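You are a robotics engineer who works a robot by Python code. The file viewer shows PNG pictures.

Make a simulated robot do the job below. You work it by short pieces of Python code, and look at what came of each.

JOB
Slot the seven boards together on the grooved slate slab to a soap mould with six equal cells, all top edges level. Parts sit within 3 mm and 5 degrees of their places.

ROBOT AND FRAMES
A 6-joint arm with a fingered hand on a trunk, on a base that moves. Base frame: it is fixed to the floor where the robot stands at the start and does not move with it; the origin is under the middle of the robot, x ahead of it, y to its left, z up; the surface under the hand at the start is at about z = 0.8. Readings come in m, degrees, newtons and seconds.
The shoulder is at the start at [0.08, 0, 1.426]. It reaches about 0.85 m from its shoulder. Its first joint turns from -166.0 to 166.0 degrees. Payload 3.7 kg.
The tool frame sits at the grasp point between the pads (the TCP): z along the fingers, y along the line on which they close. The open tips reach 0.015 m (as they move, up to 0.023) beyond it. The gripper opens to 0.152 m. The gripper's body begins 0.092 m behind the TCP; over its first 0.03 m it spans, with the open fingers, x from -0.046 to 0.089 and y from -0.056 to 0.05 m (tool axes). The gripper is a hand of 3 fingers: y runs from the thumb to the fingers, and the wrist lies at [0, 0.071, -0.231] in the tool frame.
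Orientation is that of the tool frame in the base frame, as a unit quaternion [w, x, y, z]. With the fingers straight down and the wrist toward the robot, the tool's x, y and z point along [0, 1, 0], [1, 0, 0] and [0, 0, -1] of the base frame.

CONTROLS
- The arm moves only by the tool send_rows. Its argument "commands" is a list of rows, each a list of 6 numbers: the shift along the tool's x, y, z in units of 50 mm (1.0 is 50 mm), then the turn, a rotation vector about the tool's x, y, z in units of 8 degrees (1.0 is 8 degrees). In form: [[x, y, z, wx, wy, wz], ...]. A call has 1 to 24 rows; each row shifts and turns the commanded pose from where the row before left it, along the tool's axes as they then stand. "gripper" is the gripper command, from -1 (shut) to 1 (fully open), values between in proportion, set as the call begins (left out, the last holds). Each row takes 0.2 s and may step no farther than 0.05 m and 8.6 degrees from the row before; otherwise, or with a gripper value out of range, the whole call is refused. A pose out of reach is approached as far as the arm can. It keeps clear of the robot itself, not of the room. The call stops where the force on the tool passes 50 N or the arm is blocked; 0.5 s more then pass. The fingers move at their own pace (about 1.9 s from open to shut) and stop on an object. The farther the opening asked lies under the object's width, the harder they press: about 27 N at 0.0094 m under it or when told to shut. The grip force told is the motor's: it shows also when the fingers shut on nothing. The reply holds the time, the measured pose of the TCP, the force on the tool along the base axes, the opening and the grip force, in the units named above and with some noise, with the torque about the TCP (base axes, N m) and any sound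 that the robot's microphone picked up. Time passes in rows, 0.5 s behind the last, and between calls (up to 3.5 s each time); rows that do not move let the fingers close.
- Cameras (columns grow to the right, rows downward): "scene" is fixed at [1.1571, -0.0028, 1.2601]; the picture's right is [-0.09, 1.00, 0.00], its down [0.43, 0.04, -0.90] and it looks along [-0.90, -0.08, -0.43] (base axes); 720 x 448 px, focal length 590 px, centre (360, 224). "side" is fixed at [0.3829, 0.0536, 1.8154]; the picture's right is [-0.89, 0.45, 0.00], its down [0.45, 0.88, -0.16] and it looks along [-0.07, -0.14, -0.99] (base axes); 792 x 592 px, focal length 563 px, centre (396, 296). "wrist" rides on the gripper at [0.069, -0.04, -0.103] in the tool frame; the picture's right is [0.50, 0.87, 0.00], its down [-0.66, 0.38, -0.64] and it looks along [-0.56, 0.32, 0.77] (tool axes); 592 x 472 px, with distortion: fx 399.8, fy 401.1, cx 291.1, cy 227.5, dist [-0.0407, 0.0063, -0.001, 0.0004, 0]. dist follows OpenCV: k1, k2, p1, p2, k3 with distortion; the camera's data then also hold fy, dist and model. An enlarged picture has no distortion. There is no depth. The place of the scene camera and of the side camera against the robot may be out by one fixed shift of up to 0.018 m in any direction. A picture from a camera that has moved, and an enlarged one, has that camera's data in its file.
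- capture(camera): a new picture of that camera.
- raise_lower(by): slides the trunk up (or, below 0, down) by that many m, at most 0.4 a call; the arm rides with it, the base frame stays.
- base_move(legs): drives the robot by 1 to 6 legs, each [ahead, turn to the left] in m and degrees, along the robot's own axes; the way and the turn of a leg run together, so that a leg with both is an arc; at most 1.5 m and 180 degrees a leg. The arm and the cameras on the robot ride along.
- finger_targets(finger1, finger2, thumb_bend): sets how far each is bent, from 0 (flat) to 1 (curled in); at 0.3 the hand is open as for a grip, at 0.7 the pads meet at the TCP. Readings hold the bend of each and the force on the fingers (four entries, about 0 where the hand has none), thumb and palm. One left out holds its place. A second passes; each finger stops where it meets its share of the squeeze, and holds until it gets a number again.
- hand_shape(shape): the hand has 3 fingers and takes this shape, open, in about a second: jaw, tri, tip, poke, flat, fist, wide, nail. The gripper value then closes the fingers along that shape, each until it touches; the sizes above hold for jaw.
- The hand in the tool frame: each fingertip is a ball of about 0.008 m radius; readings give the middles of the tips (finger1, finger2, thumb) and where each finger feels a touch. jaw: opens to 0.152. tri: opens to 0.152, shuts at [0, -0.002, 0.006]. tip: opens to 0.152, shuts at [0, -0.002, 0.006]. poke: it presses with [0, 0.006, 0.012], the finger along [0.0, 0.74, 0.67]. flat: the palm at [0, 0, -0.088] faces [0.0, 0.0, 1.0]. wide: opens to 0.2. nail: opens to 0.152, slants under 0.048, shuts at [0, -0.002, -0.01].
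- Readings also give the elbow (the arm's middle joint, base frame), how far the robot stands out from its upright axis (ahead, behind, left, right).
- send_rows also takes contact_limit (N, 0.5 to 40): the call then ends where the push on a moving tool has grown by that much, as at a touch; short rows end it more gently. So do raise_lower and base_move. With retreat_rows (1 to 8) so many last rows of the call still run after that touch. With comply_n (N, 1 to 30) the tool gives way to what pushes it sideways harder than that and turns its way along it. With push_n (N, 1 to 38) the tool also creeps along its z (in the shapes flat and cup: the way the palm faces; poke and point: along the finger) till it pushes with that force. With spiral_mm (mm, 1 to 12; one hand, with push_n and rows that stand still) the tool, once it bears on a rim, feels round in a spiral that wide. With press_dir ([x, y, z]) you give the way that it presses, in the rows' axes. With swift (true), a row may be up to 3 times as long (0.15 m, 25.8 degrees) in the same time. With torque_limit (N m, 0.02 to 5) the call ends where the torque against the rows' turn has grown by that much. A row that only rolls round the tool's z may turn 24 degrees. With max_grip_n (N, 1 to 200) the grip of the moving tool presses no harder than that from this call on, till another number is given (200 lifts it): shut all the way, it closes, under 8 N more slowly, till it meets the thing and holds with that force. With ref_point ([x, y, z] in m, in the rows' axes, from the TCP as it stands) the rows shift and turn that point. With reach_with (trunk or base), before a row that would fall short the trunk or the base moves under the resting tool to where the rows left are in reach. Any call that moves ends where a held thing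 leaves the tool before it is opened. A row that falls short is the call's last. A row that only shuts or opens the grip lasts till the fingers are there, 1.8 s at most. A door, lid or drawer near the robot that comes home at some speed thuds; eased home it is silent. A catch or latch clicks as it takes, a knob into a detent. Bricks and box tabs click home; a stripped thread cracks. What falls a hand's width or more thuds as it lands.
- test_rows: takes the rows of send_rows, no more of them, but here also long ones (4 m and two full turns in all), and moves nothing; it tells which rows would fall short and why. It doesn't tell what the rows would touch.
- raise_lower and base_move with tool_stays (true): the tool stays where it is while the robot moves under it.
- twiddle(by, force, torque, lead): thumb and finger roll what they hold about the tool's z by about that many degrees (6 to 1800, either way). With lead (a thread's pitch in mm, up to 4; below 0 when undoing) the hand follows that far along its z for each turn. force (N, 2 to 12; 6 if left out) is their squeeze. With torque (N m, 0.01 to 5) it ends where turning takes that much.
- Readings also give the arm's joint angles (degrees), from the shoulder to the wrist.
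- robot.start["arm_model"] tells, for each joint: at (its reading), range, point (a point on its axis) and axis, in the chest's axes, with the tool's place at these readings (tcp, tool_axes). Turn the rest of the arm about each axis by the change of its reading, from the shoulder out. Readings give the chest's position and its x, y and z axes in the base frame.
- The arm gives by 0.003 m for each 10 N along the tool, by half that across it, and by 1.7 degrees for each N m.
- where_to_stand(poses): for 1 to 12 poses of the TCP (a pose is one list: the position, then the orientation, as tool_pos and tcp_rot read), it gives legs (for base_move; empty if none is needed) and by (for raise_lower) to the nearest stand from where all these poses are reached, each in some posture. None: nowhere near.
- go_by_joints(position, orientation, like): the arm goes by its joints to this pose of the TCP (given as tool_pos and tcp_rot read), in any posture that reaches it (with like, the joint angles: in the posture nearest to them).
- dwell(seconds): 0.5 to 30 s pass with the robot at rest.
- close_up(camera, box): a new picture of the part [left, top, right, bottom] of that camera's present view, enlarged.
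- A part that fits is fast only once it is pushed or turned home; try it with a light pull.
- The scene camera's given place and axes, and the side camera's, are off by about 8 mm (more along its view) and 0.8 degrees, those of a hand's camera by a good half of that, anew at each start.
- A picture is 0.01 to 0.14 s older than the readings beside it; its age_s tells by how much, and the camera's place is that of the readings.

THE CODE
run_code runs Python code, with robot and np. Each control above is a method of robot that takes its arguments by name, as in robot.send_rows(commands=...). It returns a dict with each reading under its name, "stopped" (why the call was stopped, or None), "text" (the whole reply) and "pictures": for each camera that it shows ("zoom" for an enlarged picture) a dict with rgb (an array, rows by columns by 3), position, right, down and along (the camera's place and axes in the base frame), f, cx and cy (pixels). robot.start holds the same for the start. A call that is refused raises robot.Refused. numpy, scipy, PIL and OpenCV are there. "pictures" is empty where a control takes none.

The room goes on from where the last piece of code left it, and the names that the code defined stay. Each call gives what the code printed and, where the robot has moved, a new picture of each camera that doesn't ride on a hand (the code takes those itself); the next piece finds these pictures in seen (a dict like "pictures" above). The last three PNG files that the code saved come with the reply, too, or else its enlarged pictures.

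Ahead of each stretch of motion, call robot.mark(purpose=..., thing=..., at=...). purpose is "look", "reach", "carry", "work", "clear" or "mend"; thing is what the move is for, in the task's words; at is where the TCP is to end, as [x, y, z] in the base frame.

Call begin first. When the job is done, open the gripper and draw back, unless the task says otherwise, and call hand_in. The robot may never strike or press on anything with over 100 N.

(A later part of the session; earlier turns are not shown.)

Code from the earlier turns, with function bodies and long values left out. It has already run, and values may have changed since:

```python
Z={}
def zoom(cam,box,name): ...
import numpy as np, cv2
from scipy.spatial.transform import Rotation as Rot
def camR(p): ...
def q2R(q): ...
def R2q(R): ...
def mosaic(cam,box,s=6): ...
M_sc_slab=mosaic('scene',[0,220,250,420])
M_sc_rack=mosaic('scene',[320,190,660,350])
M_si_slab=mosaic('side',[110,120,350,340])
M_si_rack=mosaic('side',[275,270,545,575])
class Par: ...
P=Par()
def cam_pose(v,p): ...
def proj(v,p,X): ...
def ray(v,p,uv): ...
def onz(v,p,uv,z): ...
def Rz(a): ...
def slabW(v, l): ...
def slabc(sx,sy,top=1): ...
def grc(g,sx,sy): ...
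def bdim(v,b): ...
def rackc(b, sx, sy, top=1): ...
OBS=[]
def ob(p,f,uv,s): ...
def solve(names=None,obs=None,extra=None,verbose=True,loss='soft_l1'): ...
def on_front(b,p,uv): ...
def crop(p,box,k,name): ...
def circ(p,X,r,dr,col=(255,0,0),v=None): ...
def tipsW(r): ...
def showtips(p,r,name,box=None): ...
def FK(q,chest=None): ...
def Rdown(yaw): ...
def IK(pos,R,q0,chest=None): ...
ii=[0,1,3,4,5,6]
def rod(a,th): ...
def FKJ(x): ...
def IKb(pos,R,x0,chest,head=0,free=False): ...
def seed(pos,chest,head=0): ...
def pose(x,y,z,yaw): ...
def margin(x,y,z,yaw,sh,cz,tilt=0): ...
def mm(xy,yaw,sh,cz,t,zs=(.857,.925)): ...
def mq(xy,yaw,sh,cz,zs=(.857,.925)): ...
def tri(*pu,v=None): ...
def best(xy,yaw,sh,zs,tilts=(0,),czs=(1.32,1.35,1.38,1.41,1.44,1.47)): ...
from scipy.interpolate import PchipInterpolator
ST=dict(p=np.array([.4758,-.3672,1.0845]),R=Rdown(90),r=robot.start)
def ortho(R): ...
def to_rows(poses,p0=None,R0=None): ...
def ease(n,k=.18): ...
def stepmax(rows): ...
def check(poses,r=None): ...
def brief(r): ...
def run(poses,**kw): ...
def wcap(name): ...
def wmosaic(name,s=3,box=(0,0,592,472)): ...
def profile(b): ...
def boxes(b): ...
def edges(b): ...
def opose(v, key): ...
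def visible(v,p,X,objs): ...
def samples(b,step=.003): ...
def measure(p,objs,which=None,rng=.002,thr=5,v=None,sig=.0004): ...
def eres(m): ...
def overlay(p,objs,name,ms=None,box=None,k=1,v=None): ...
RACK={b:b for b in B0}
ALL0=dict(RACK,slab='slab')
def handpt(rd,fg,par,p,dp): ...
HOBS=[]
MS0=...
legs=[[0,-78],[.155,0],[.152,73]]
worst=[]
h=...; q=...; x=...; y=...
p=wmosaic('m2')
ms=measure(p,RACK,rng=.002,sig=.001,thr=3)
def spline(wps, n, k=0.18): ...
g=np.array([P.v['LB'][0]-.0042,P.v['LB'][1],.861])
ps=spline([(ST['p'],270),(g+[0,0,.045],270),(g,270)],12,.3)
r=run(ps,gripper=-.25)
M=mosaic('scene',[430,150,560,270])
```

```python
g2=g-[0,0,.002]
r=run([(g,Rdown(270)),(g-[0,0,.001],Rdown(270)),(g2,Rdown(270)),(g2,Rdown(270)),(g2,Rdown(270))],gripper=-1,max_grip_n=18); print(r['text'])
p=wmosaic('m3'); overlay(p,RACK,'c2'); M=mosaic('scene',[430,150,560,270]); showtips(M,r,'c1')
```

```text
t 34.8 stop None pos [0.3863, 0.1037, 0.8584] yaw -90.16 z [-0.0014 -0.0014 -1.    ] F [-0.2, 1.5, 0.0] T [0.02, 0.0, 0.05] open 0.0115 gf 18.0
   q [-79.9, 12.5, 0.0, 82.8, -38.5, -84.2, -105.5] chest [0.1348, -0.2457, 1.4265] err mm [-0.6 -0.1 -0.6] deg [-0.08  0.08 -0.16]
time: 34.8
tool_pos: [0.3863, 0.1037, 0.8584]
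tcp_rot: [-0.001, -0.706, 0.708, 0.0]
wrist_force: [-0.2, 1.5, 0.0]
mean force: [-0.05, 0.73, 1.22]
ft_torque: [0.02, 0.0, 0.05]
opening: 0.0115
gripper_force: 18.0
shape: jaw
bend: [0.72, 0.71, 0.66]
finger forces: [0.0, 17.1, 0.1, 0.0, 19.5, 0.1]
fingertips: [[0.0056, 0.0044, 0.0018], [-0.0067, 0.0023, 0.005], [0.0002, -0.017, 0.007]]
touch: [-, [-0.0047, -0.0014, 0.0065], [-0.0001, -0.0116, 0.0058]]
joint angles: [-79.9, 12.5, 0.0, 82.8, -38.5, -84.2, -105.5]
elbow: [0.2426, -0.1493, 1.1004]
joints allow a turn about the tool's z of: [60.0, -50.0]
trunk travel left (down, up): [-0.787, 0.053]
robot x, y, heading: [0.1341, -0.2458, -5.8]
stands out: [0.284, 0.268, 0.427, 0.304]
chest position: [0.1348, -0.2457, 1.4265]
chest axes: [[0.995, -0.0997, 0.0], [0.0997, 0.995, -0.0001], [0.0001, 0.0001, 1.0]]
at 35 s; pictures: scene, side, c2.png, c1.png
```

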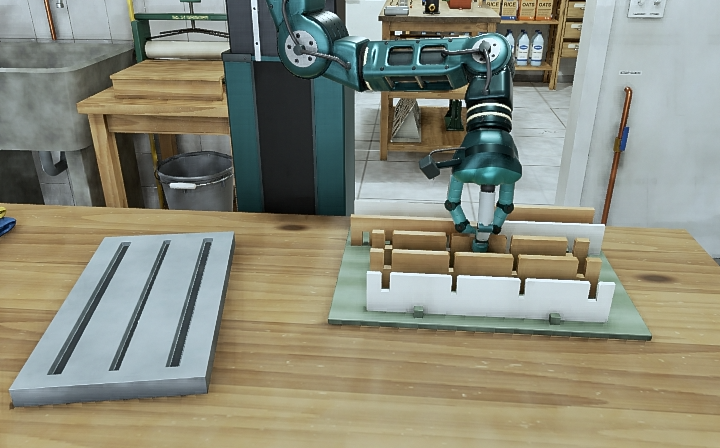

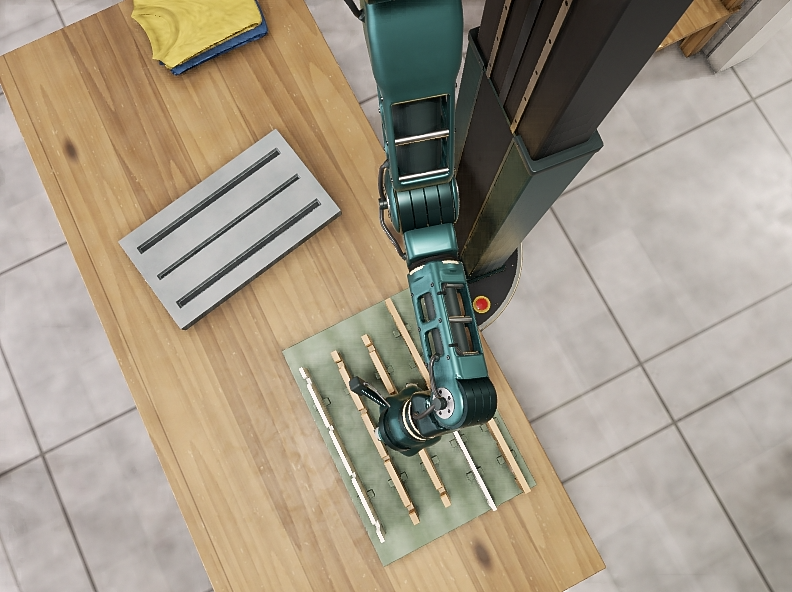

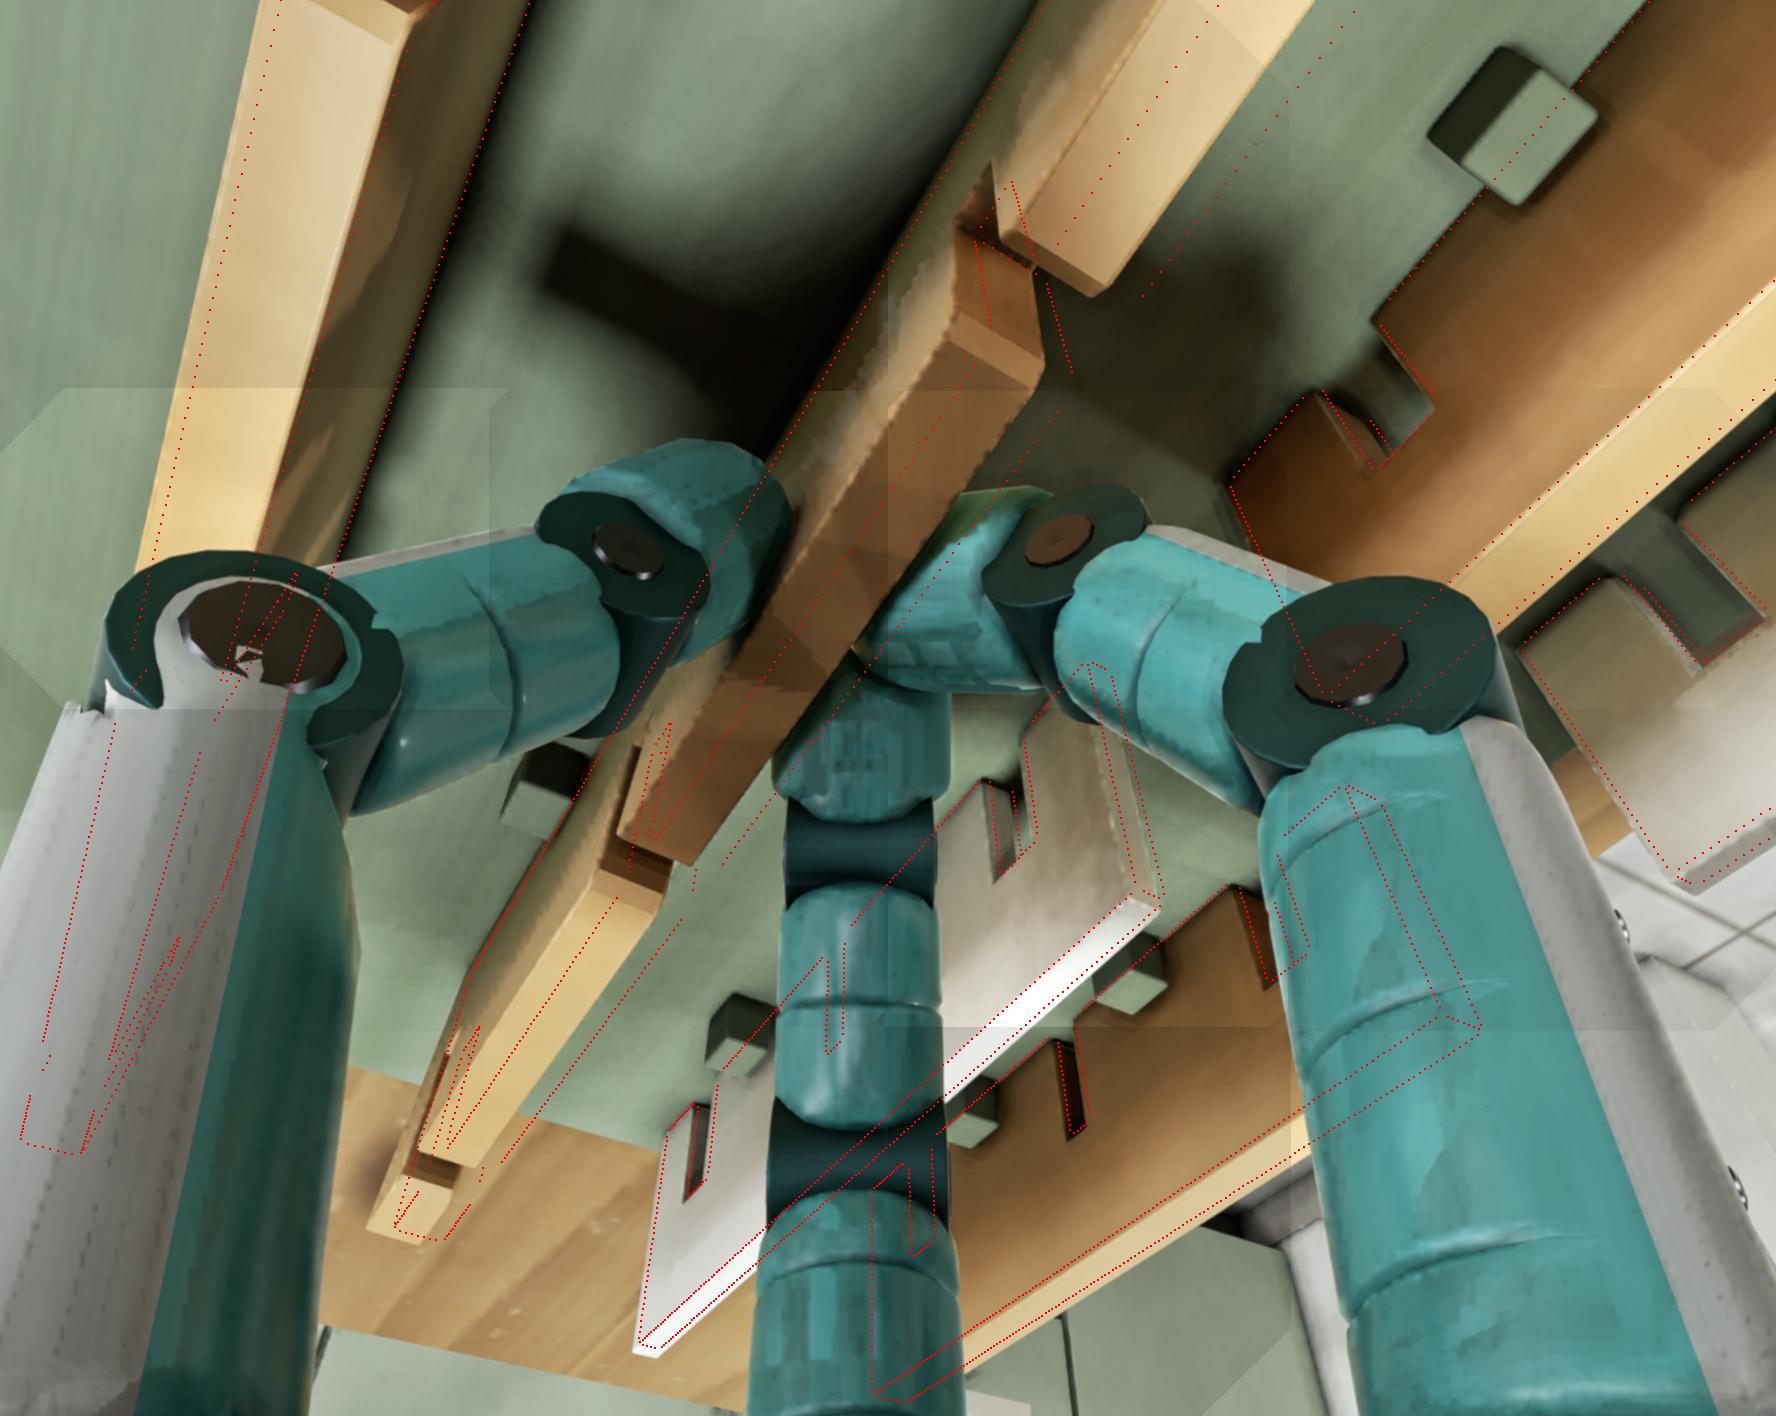

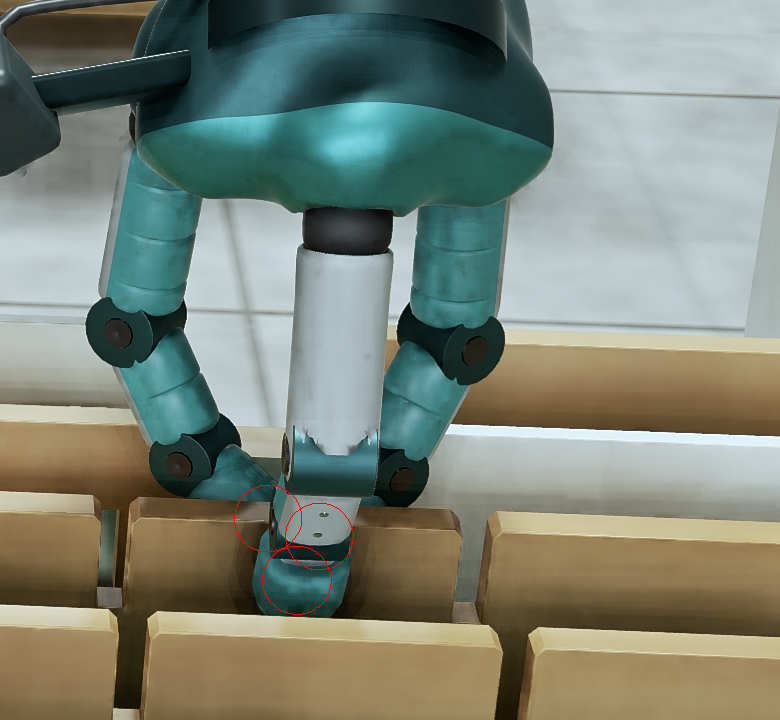

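```python
def fing(r): print('   bend',r['bend'],'ff',r['finger forces'],'tips',r['fingertips'],'touch',r.get('touch'))
robot.mark(purpose='mend',thing='grip on the first long wooden board',at=[.3914,.1038,.859])
r=robot.finger_targets(finger1=.59,finger2=.59,thumb_bend=.635); ST['r']=r; brief(r); fing(r)
g3=np.array([.3916,.1038,.859])
r=run([((ST['p']+g3)/2,Rdown(270)),(g3,Rdown(270))]); fing(r)
p=wmosaic('m4'); overlay(p,RACK,'c2')
```

```text
t 36.1 stop None pos [0.3862, 0.1038, 0.8584] yaw -90.16 z [-0.0014 -0.0014 -1.    ] F [-0.5, -0.2, -0.9] T [0.0, -0.04, 0.0] open 0.0294 gf 0.2
   q [-79.9, 12.6, 0.0, 82.7, -38.5, -84.2, -105.5] chest [0.1347, -0.2457, 1.4266] err mm [-0.7  0.  -0.6] deg [-0.08  0.08 -0.16]
   bend [0.59, 0.6, 0.63] ff [0.1, 0.0, 0.1, 0.0, 0.0, 0.0] tips [[0.0261, 0.0142, 0.006], [-0.0236, 0.014, 0.006], [-0.0008, -0.0227, 0.0056]] touch None
t 36.9 stop None pos [0.3908, 0.1029, 0.8593] yaw -90.32 z [-0.0014 -0.0014 -1.    ] F [-0.3, -0.6, 1.3] T [0.0, 0.0, -0.02] open 0.0292 gf 0.0
   q [-79.2, 12.7, 0.0, 82.5, -38.4, -83.7, -105.9] chest [0.1348, -0.2457, 1.4266] err mm [-0.8 -0.9  0.3] deg [-0.08  0.08 -0.32]
   bend [0.59, 0.59, 0.63] ff [0.0, 0.1, 0.0, 0.1, 0.1, 0.0] tips [[0.0255, 0.0151, 0.0059], [-0.0249, 0.0145, 0.0053], [-0.0008, -0.0227, 0.0056]] touch None
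at 37 s; pictures: scene, side, c2.png
```

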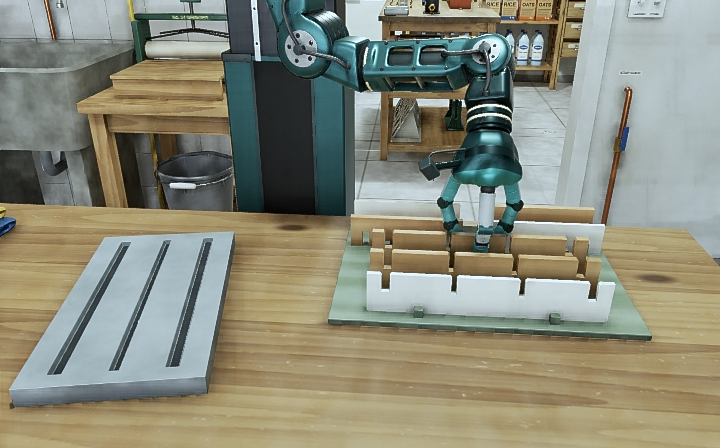

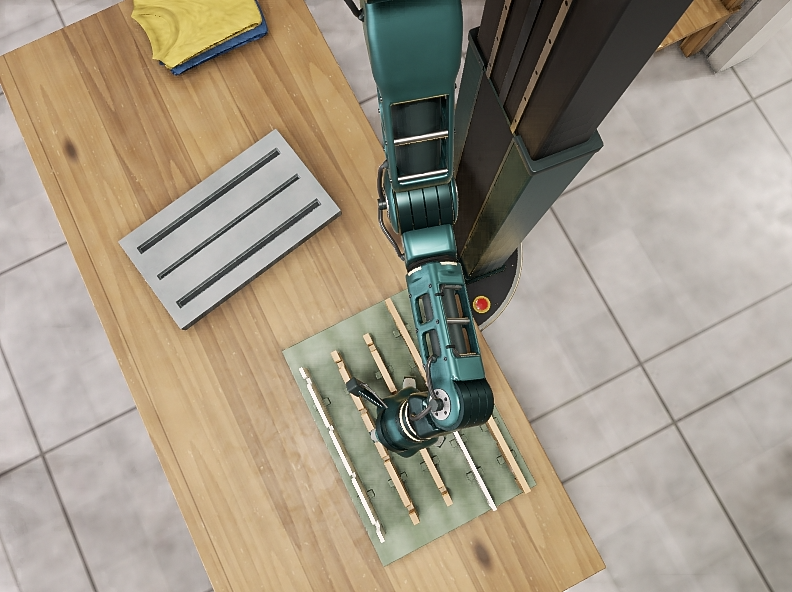

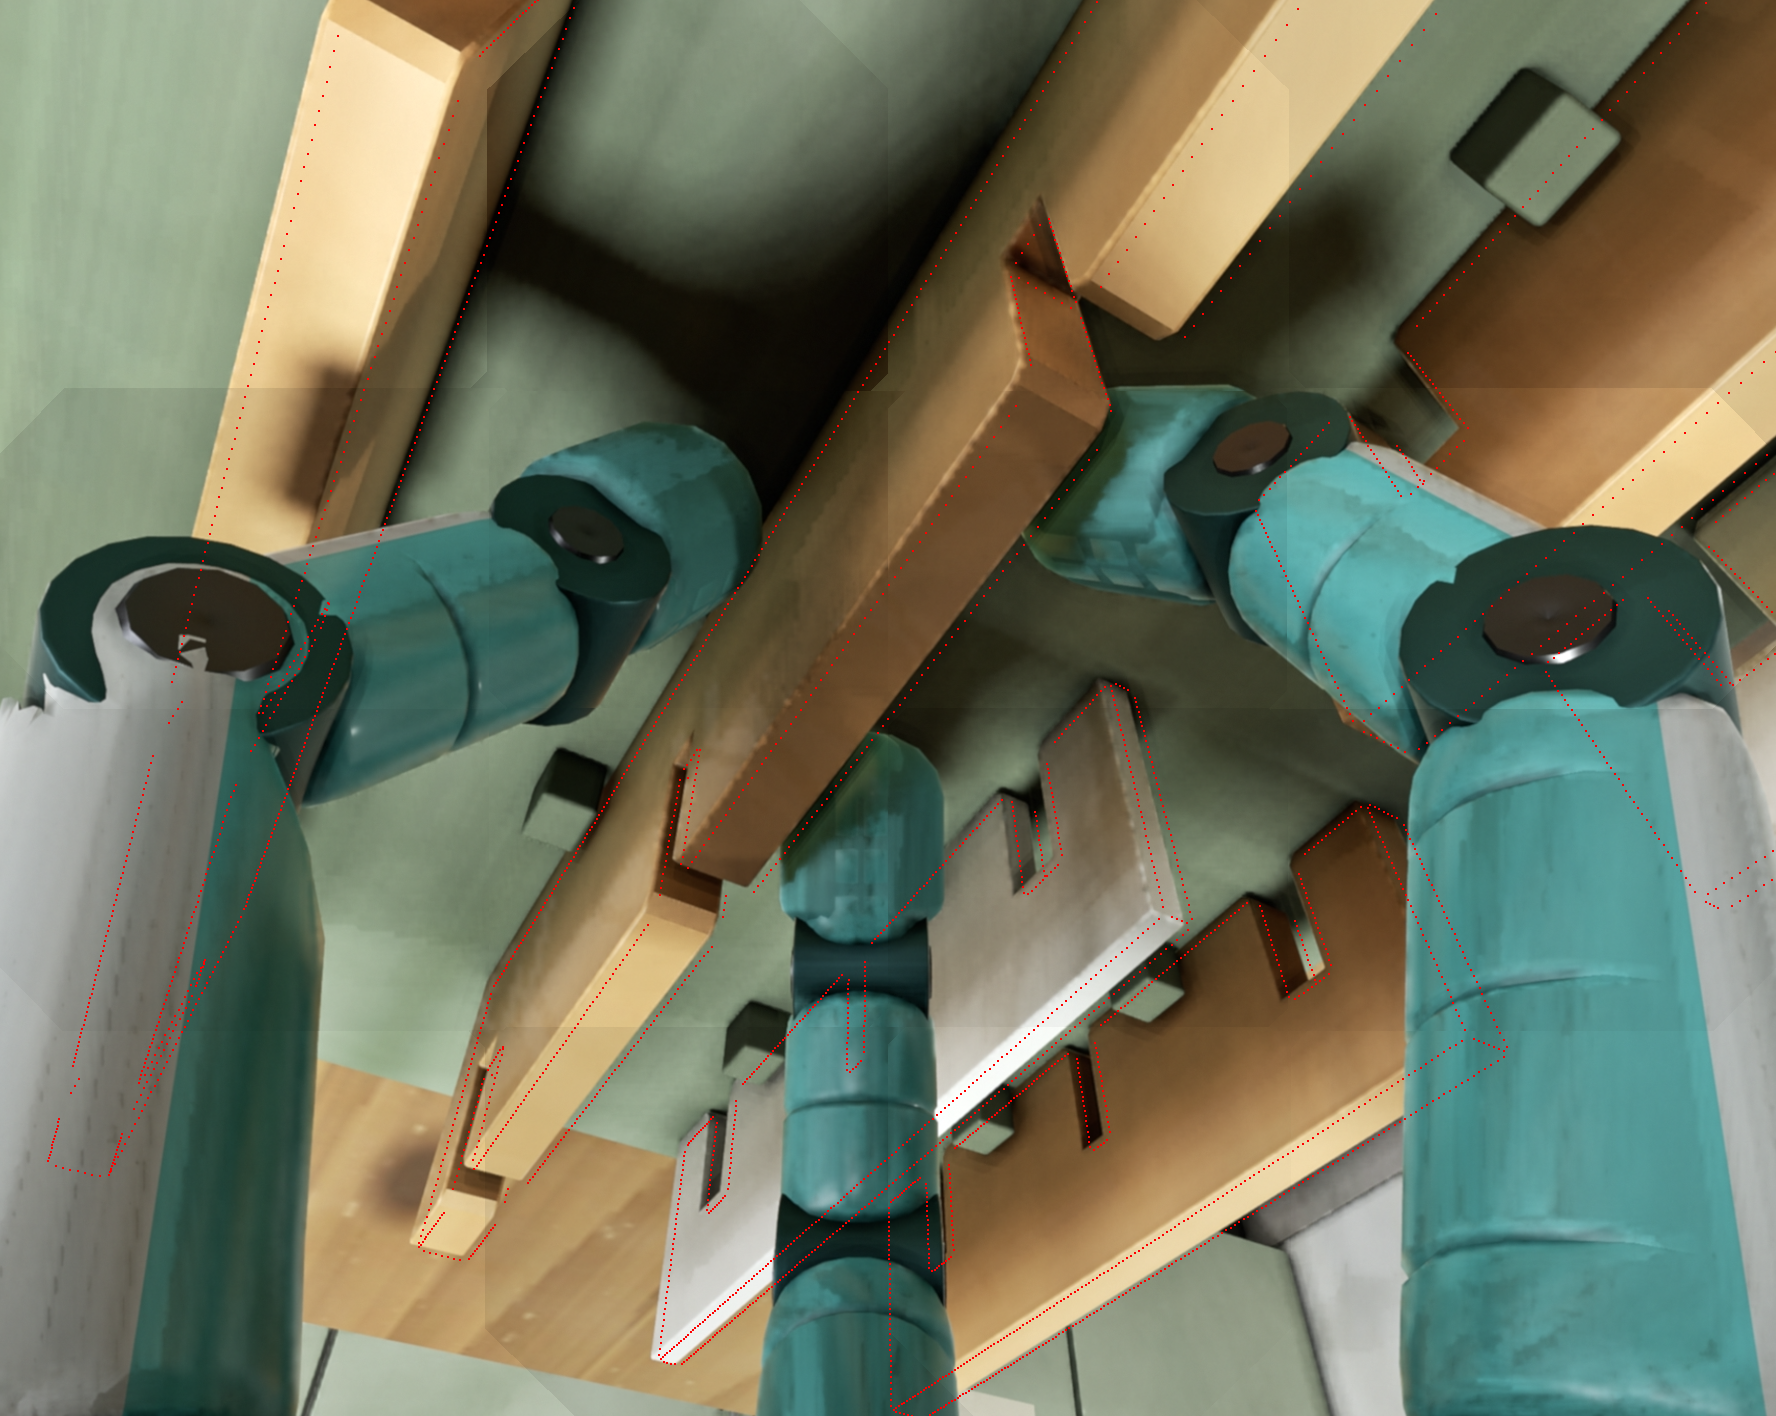

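```python
robot.mark(purpose='reach',thing='first long wooden board',at=ST['p'].tolist())
r=robot.finger_targets(finger1=.643,finger2=.643,thumb_bend=.725); ST['r']=r; brief(r); fing(r)
p=wmosaic('m5'); overlay(p,RACK,'c2')
```

```text
t 38.2 stop None pos [0.3906, 0.1031, 0.8597] yaw -90.16 z [ 0.0014 -0.0014 -1.    ] F [0.5, -0.5, 0.7] T [0.0, 0.02, 0.02] open 0.013 gf 19.0
   q [-79.2, 12.7, 0.0, 82.5, -38.4, -83.8, -105.9] chest [0.1347, -0.2458, 1.4266] err mm [-1.  -0.7  0.7] deg [-0.08 -0.08 -0.16]
   bend [0.63, 0.63, 0.7] ff [9.4, 9.5, 0.0, 0.0, 18.8, 0.0] tips [[0.0191, 0.0107, 0.0061], [-0.0186, 0.0112, 0.0066], [-0.0002, -0.0096, 0.0068]] touch [[0.0191, 0.0052, 0.0071], [-0.0195, 0.0044, 0.0069], [0.0003, -0.0057, 0.0072]]
at 38 s; pictures: scene, side, c2.png
```

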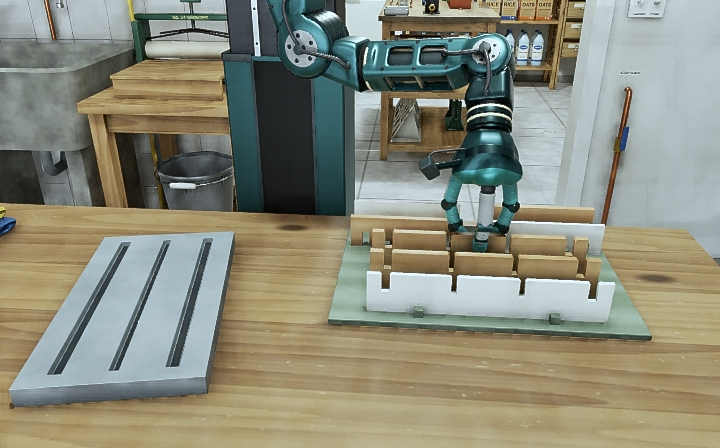

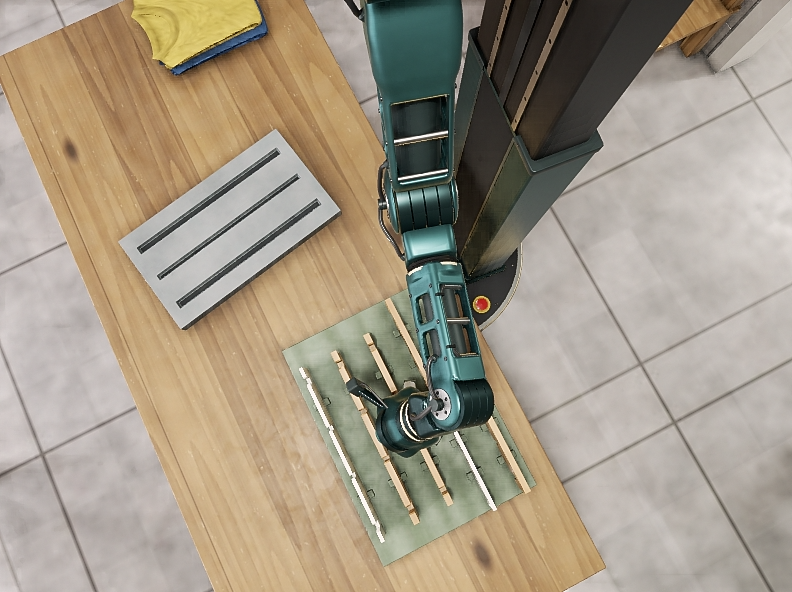

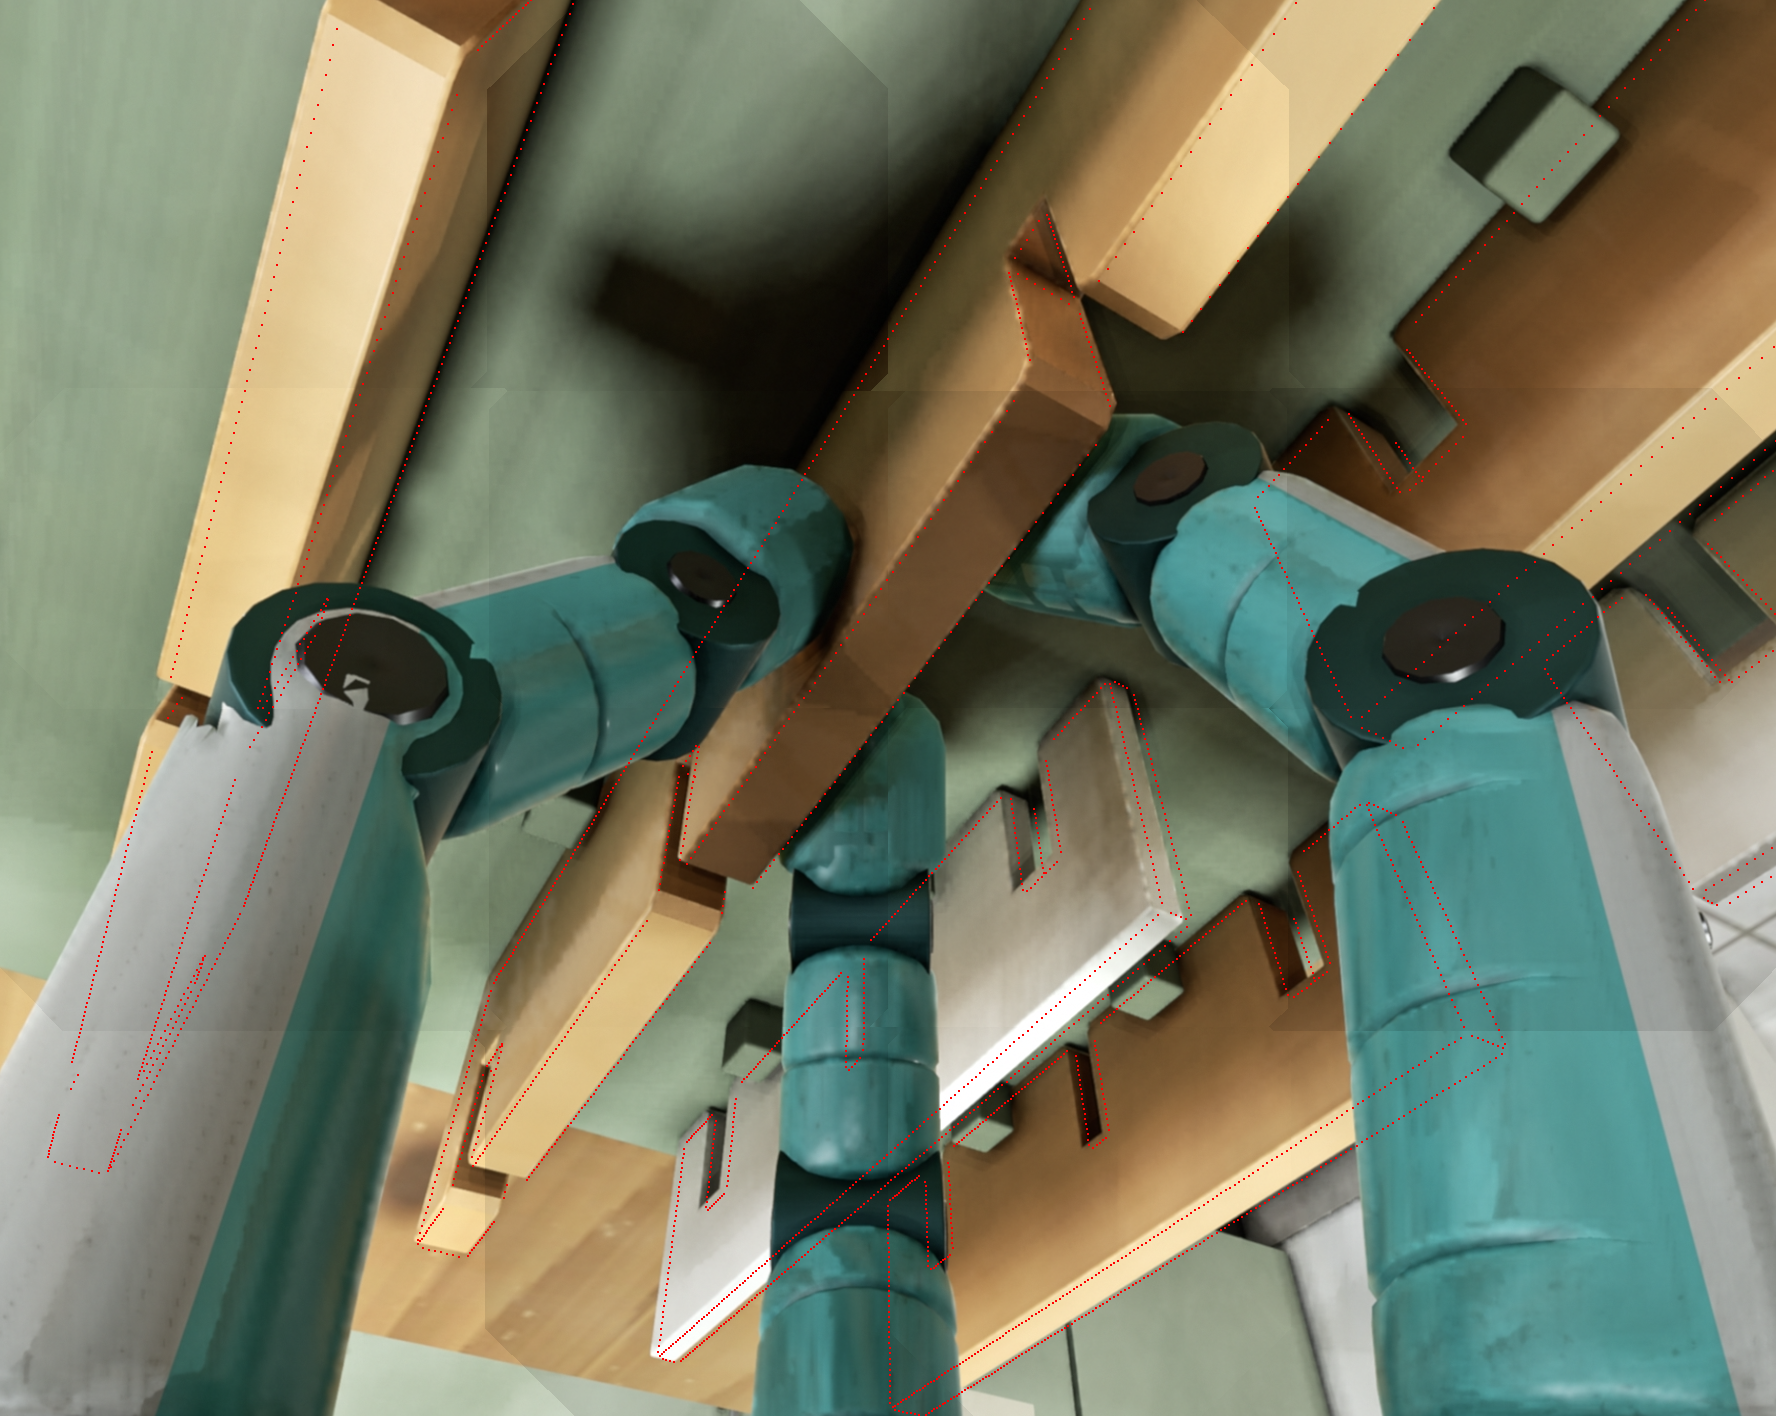

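```python
def board_pts(b):
    pr,t,L,H=profile(b); xs=np.linspace(-L/2,L/2,31)
    return np.array([(x,y,z) for x in xs for y in(-t/2,t/2) for z in(0,H/2)])
def boxdist(X,objs,v=None):
    v=P.v if v is None else v; best=(9,None)
    for b,key in objs.items():
        R,t=opose(v,key); Y=(X-t)@R
        for lo,hi in boxes(b):
            d=np.linalg.norm(np.maximum(np.maximum(np.array(lo)-Y,Y-np.array(hi)),0),axis=1).min()
            if d<best[0]: best=(d,b)
    return best
def held_pose(q,p,R): return R@Rot.from_rotvec(q[3:]).as_matrix()@np.diag([1.,-1,-1]), p+R@q[:3]
def clearance(ps,b,q,objs):
    A=board_pts(b); o=[]
    for p,R in ps:
        Rb,tb=held_pose(q,p,R); o.append(int(boxdist(A@Rb.T+tb,objs)[0]*1000))
    return o
SY=np.degrees(P.v['slab'][2])
WORLD=dict(ALL0); del WORLD['LB']
P.add('hLB',[0,-.0004,.0503,0,0,0],[.003,.003,.002,.06,.03,.03])
G=slabW(P.v,[0,-.062,0]); hov=G+[0,0,.0503+.009]; p0=ST['p']
ps=spline([(p0,270),(p0+[0,0,.022],270),(p0+[0,-.015,.058],270),(p0+[.012,-.075,.078],264),((.47,-.2,.938),225),(hov+[-.004,.03,.03],182+SY),(hov,180+SY)],24,.22)
print(stepmax(to_rows(ps)),clearance(ps,'LB',P.v['hLB'],WORLD)); c=check(ps); print(np.round(c.min(0),2),np.round(c.max(0),2)); t=robot.test_rows(commands=to_rows(ps))['text']; print(t)
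assert t.startswith('every row')
robot.mark(purpose='carry',thing='first long wooden board to the far outer groove',at=(hov-[0,0,.015]).tolist())
r=run(ps); fing(r)
def smos(name,box,cam='scene'):
    p=mosaic(cam,box); p['r']=ST['r']; p['dp']='dp_'+name; p['tcp']=np.array(ST['r']['tool_pos']); p['fixed']=True; Z[name]=p; return p
def cam_pose(v,p):
    c=p['cam']; R=camR(p); t=np.array(p['position'],float)
    t2=t+R@v[c+'_t']; R2=R@Rot.from_rotvec(v[c+'_r']).as_matrix()
    if c!='wrist': return R2,t2+v['shift']
    if 'dp' in p and p['dp'] in v:
        d=v[p['dp']]; Rd=Rot.from_rotvec(d[3:]).as_matrix(); t2=p['tcp']+d[:3]+Rd@(t2-p['tcp']); R2=Rd@R2
    return R2,t2
pw=wmosaic('m6'); pc=smos('s6',[0,160,250,420]); pc['dp']='dp_m6'
overlay(pw,dict(slab='slab',LB=('held','hLB',pw)),'c1'); overlay(pc,dict(slab='slab',LB=('held','hLB',pw)),'c2')
```

```text
(np.float64(32.98714761474617), np.float64(6.365601519077077)) [50, 50, 50, 50, 46, 36, 25, 22, 23, 23, 23, 23, 32, 64, 64, 62, 59, 54, 48, 42, 36, 25, 15, 9]
[ -79.1    -9.2    83.95  -39.39 -101.28 -121.58    0.      0.2    -0.27    1.08] [   8.39   12.68  125.46  -35.75  -84.57 -107.03    0.07    0.27   -0.15    1.1 ]
every row is in reach
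fingertips at the last pose, as now bent (base frame): [[0.511, -0.394, 0.876], [0.549, -0.387, 0.876], [0.534, -0.411, 0.876]]
t 43.5 stop None pos [0.531, -0.4013, 0.8842] yaw -169.45 z [-0.0022  0.0018 -1.    ] F [-0.8, 0.5, -1.3] T [-0.03, 0.03, 0.01] open 0.013 gf 18.8
   q [8.5, 2.8, 0.0, 100.6, -35.8, -85.2, -117.6] chest [0.1349, -0.2461, 1.4266] err mm [-3.3 -1.2  1.4] deg [ 0.1   0.13 -0.49]
   bend [0.63, 0.63, 0.7] ff [9.6, 9.5, 0.0, 0.1, 18.8, 0.1] tips [[0.0178, 0.011, 0.0073], [-0.0186, 0.0112, 0.0066], [-0.0002, -0.0096, 0.0068]] touch [[0.0172, 0.0042, 0.0069], [-0.019, 0.0045, 0.0072], [0.0005, -0.0054, 0.0069]]
at 43 s; pictures: scene, side, c1.png, c2.png
```

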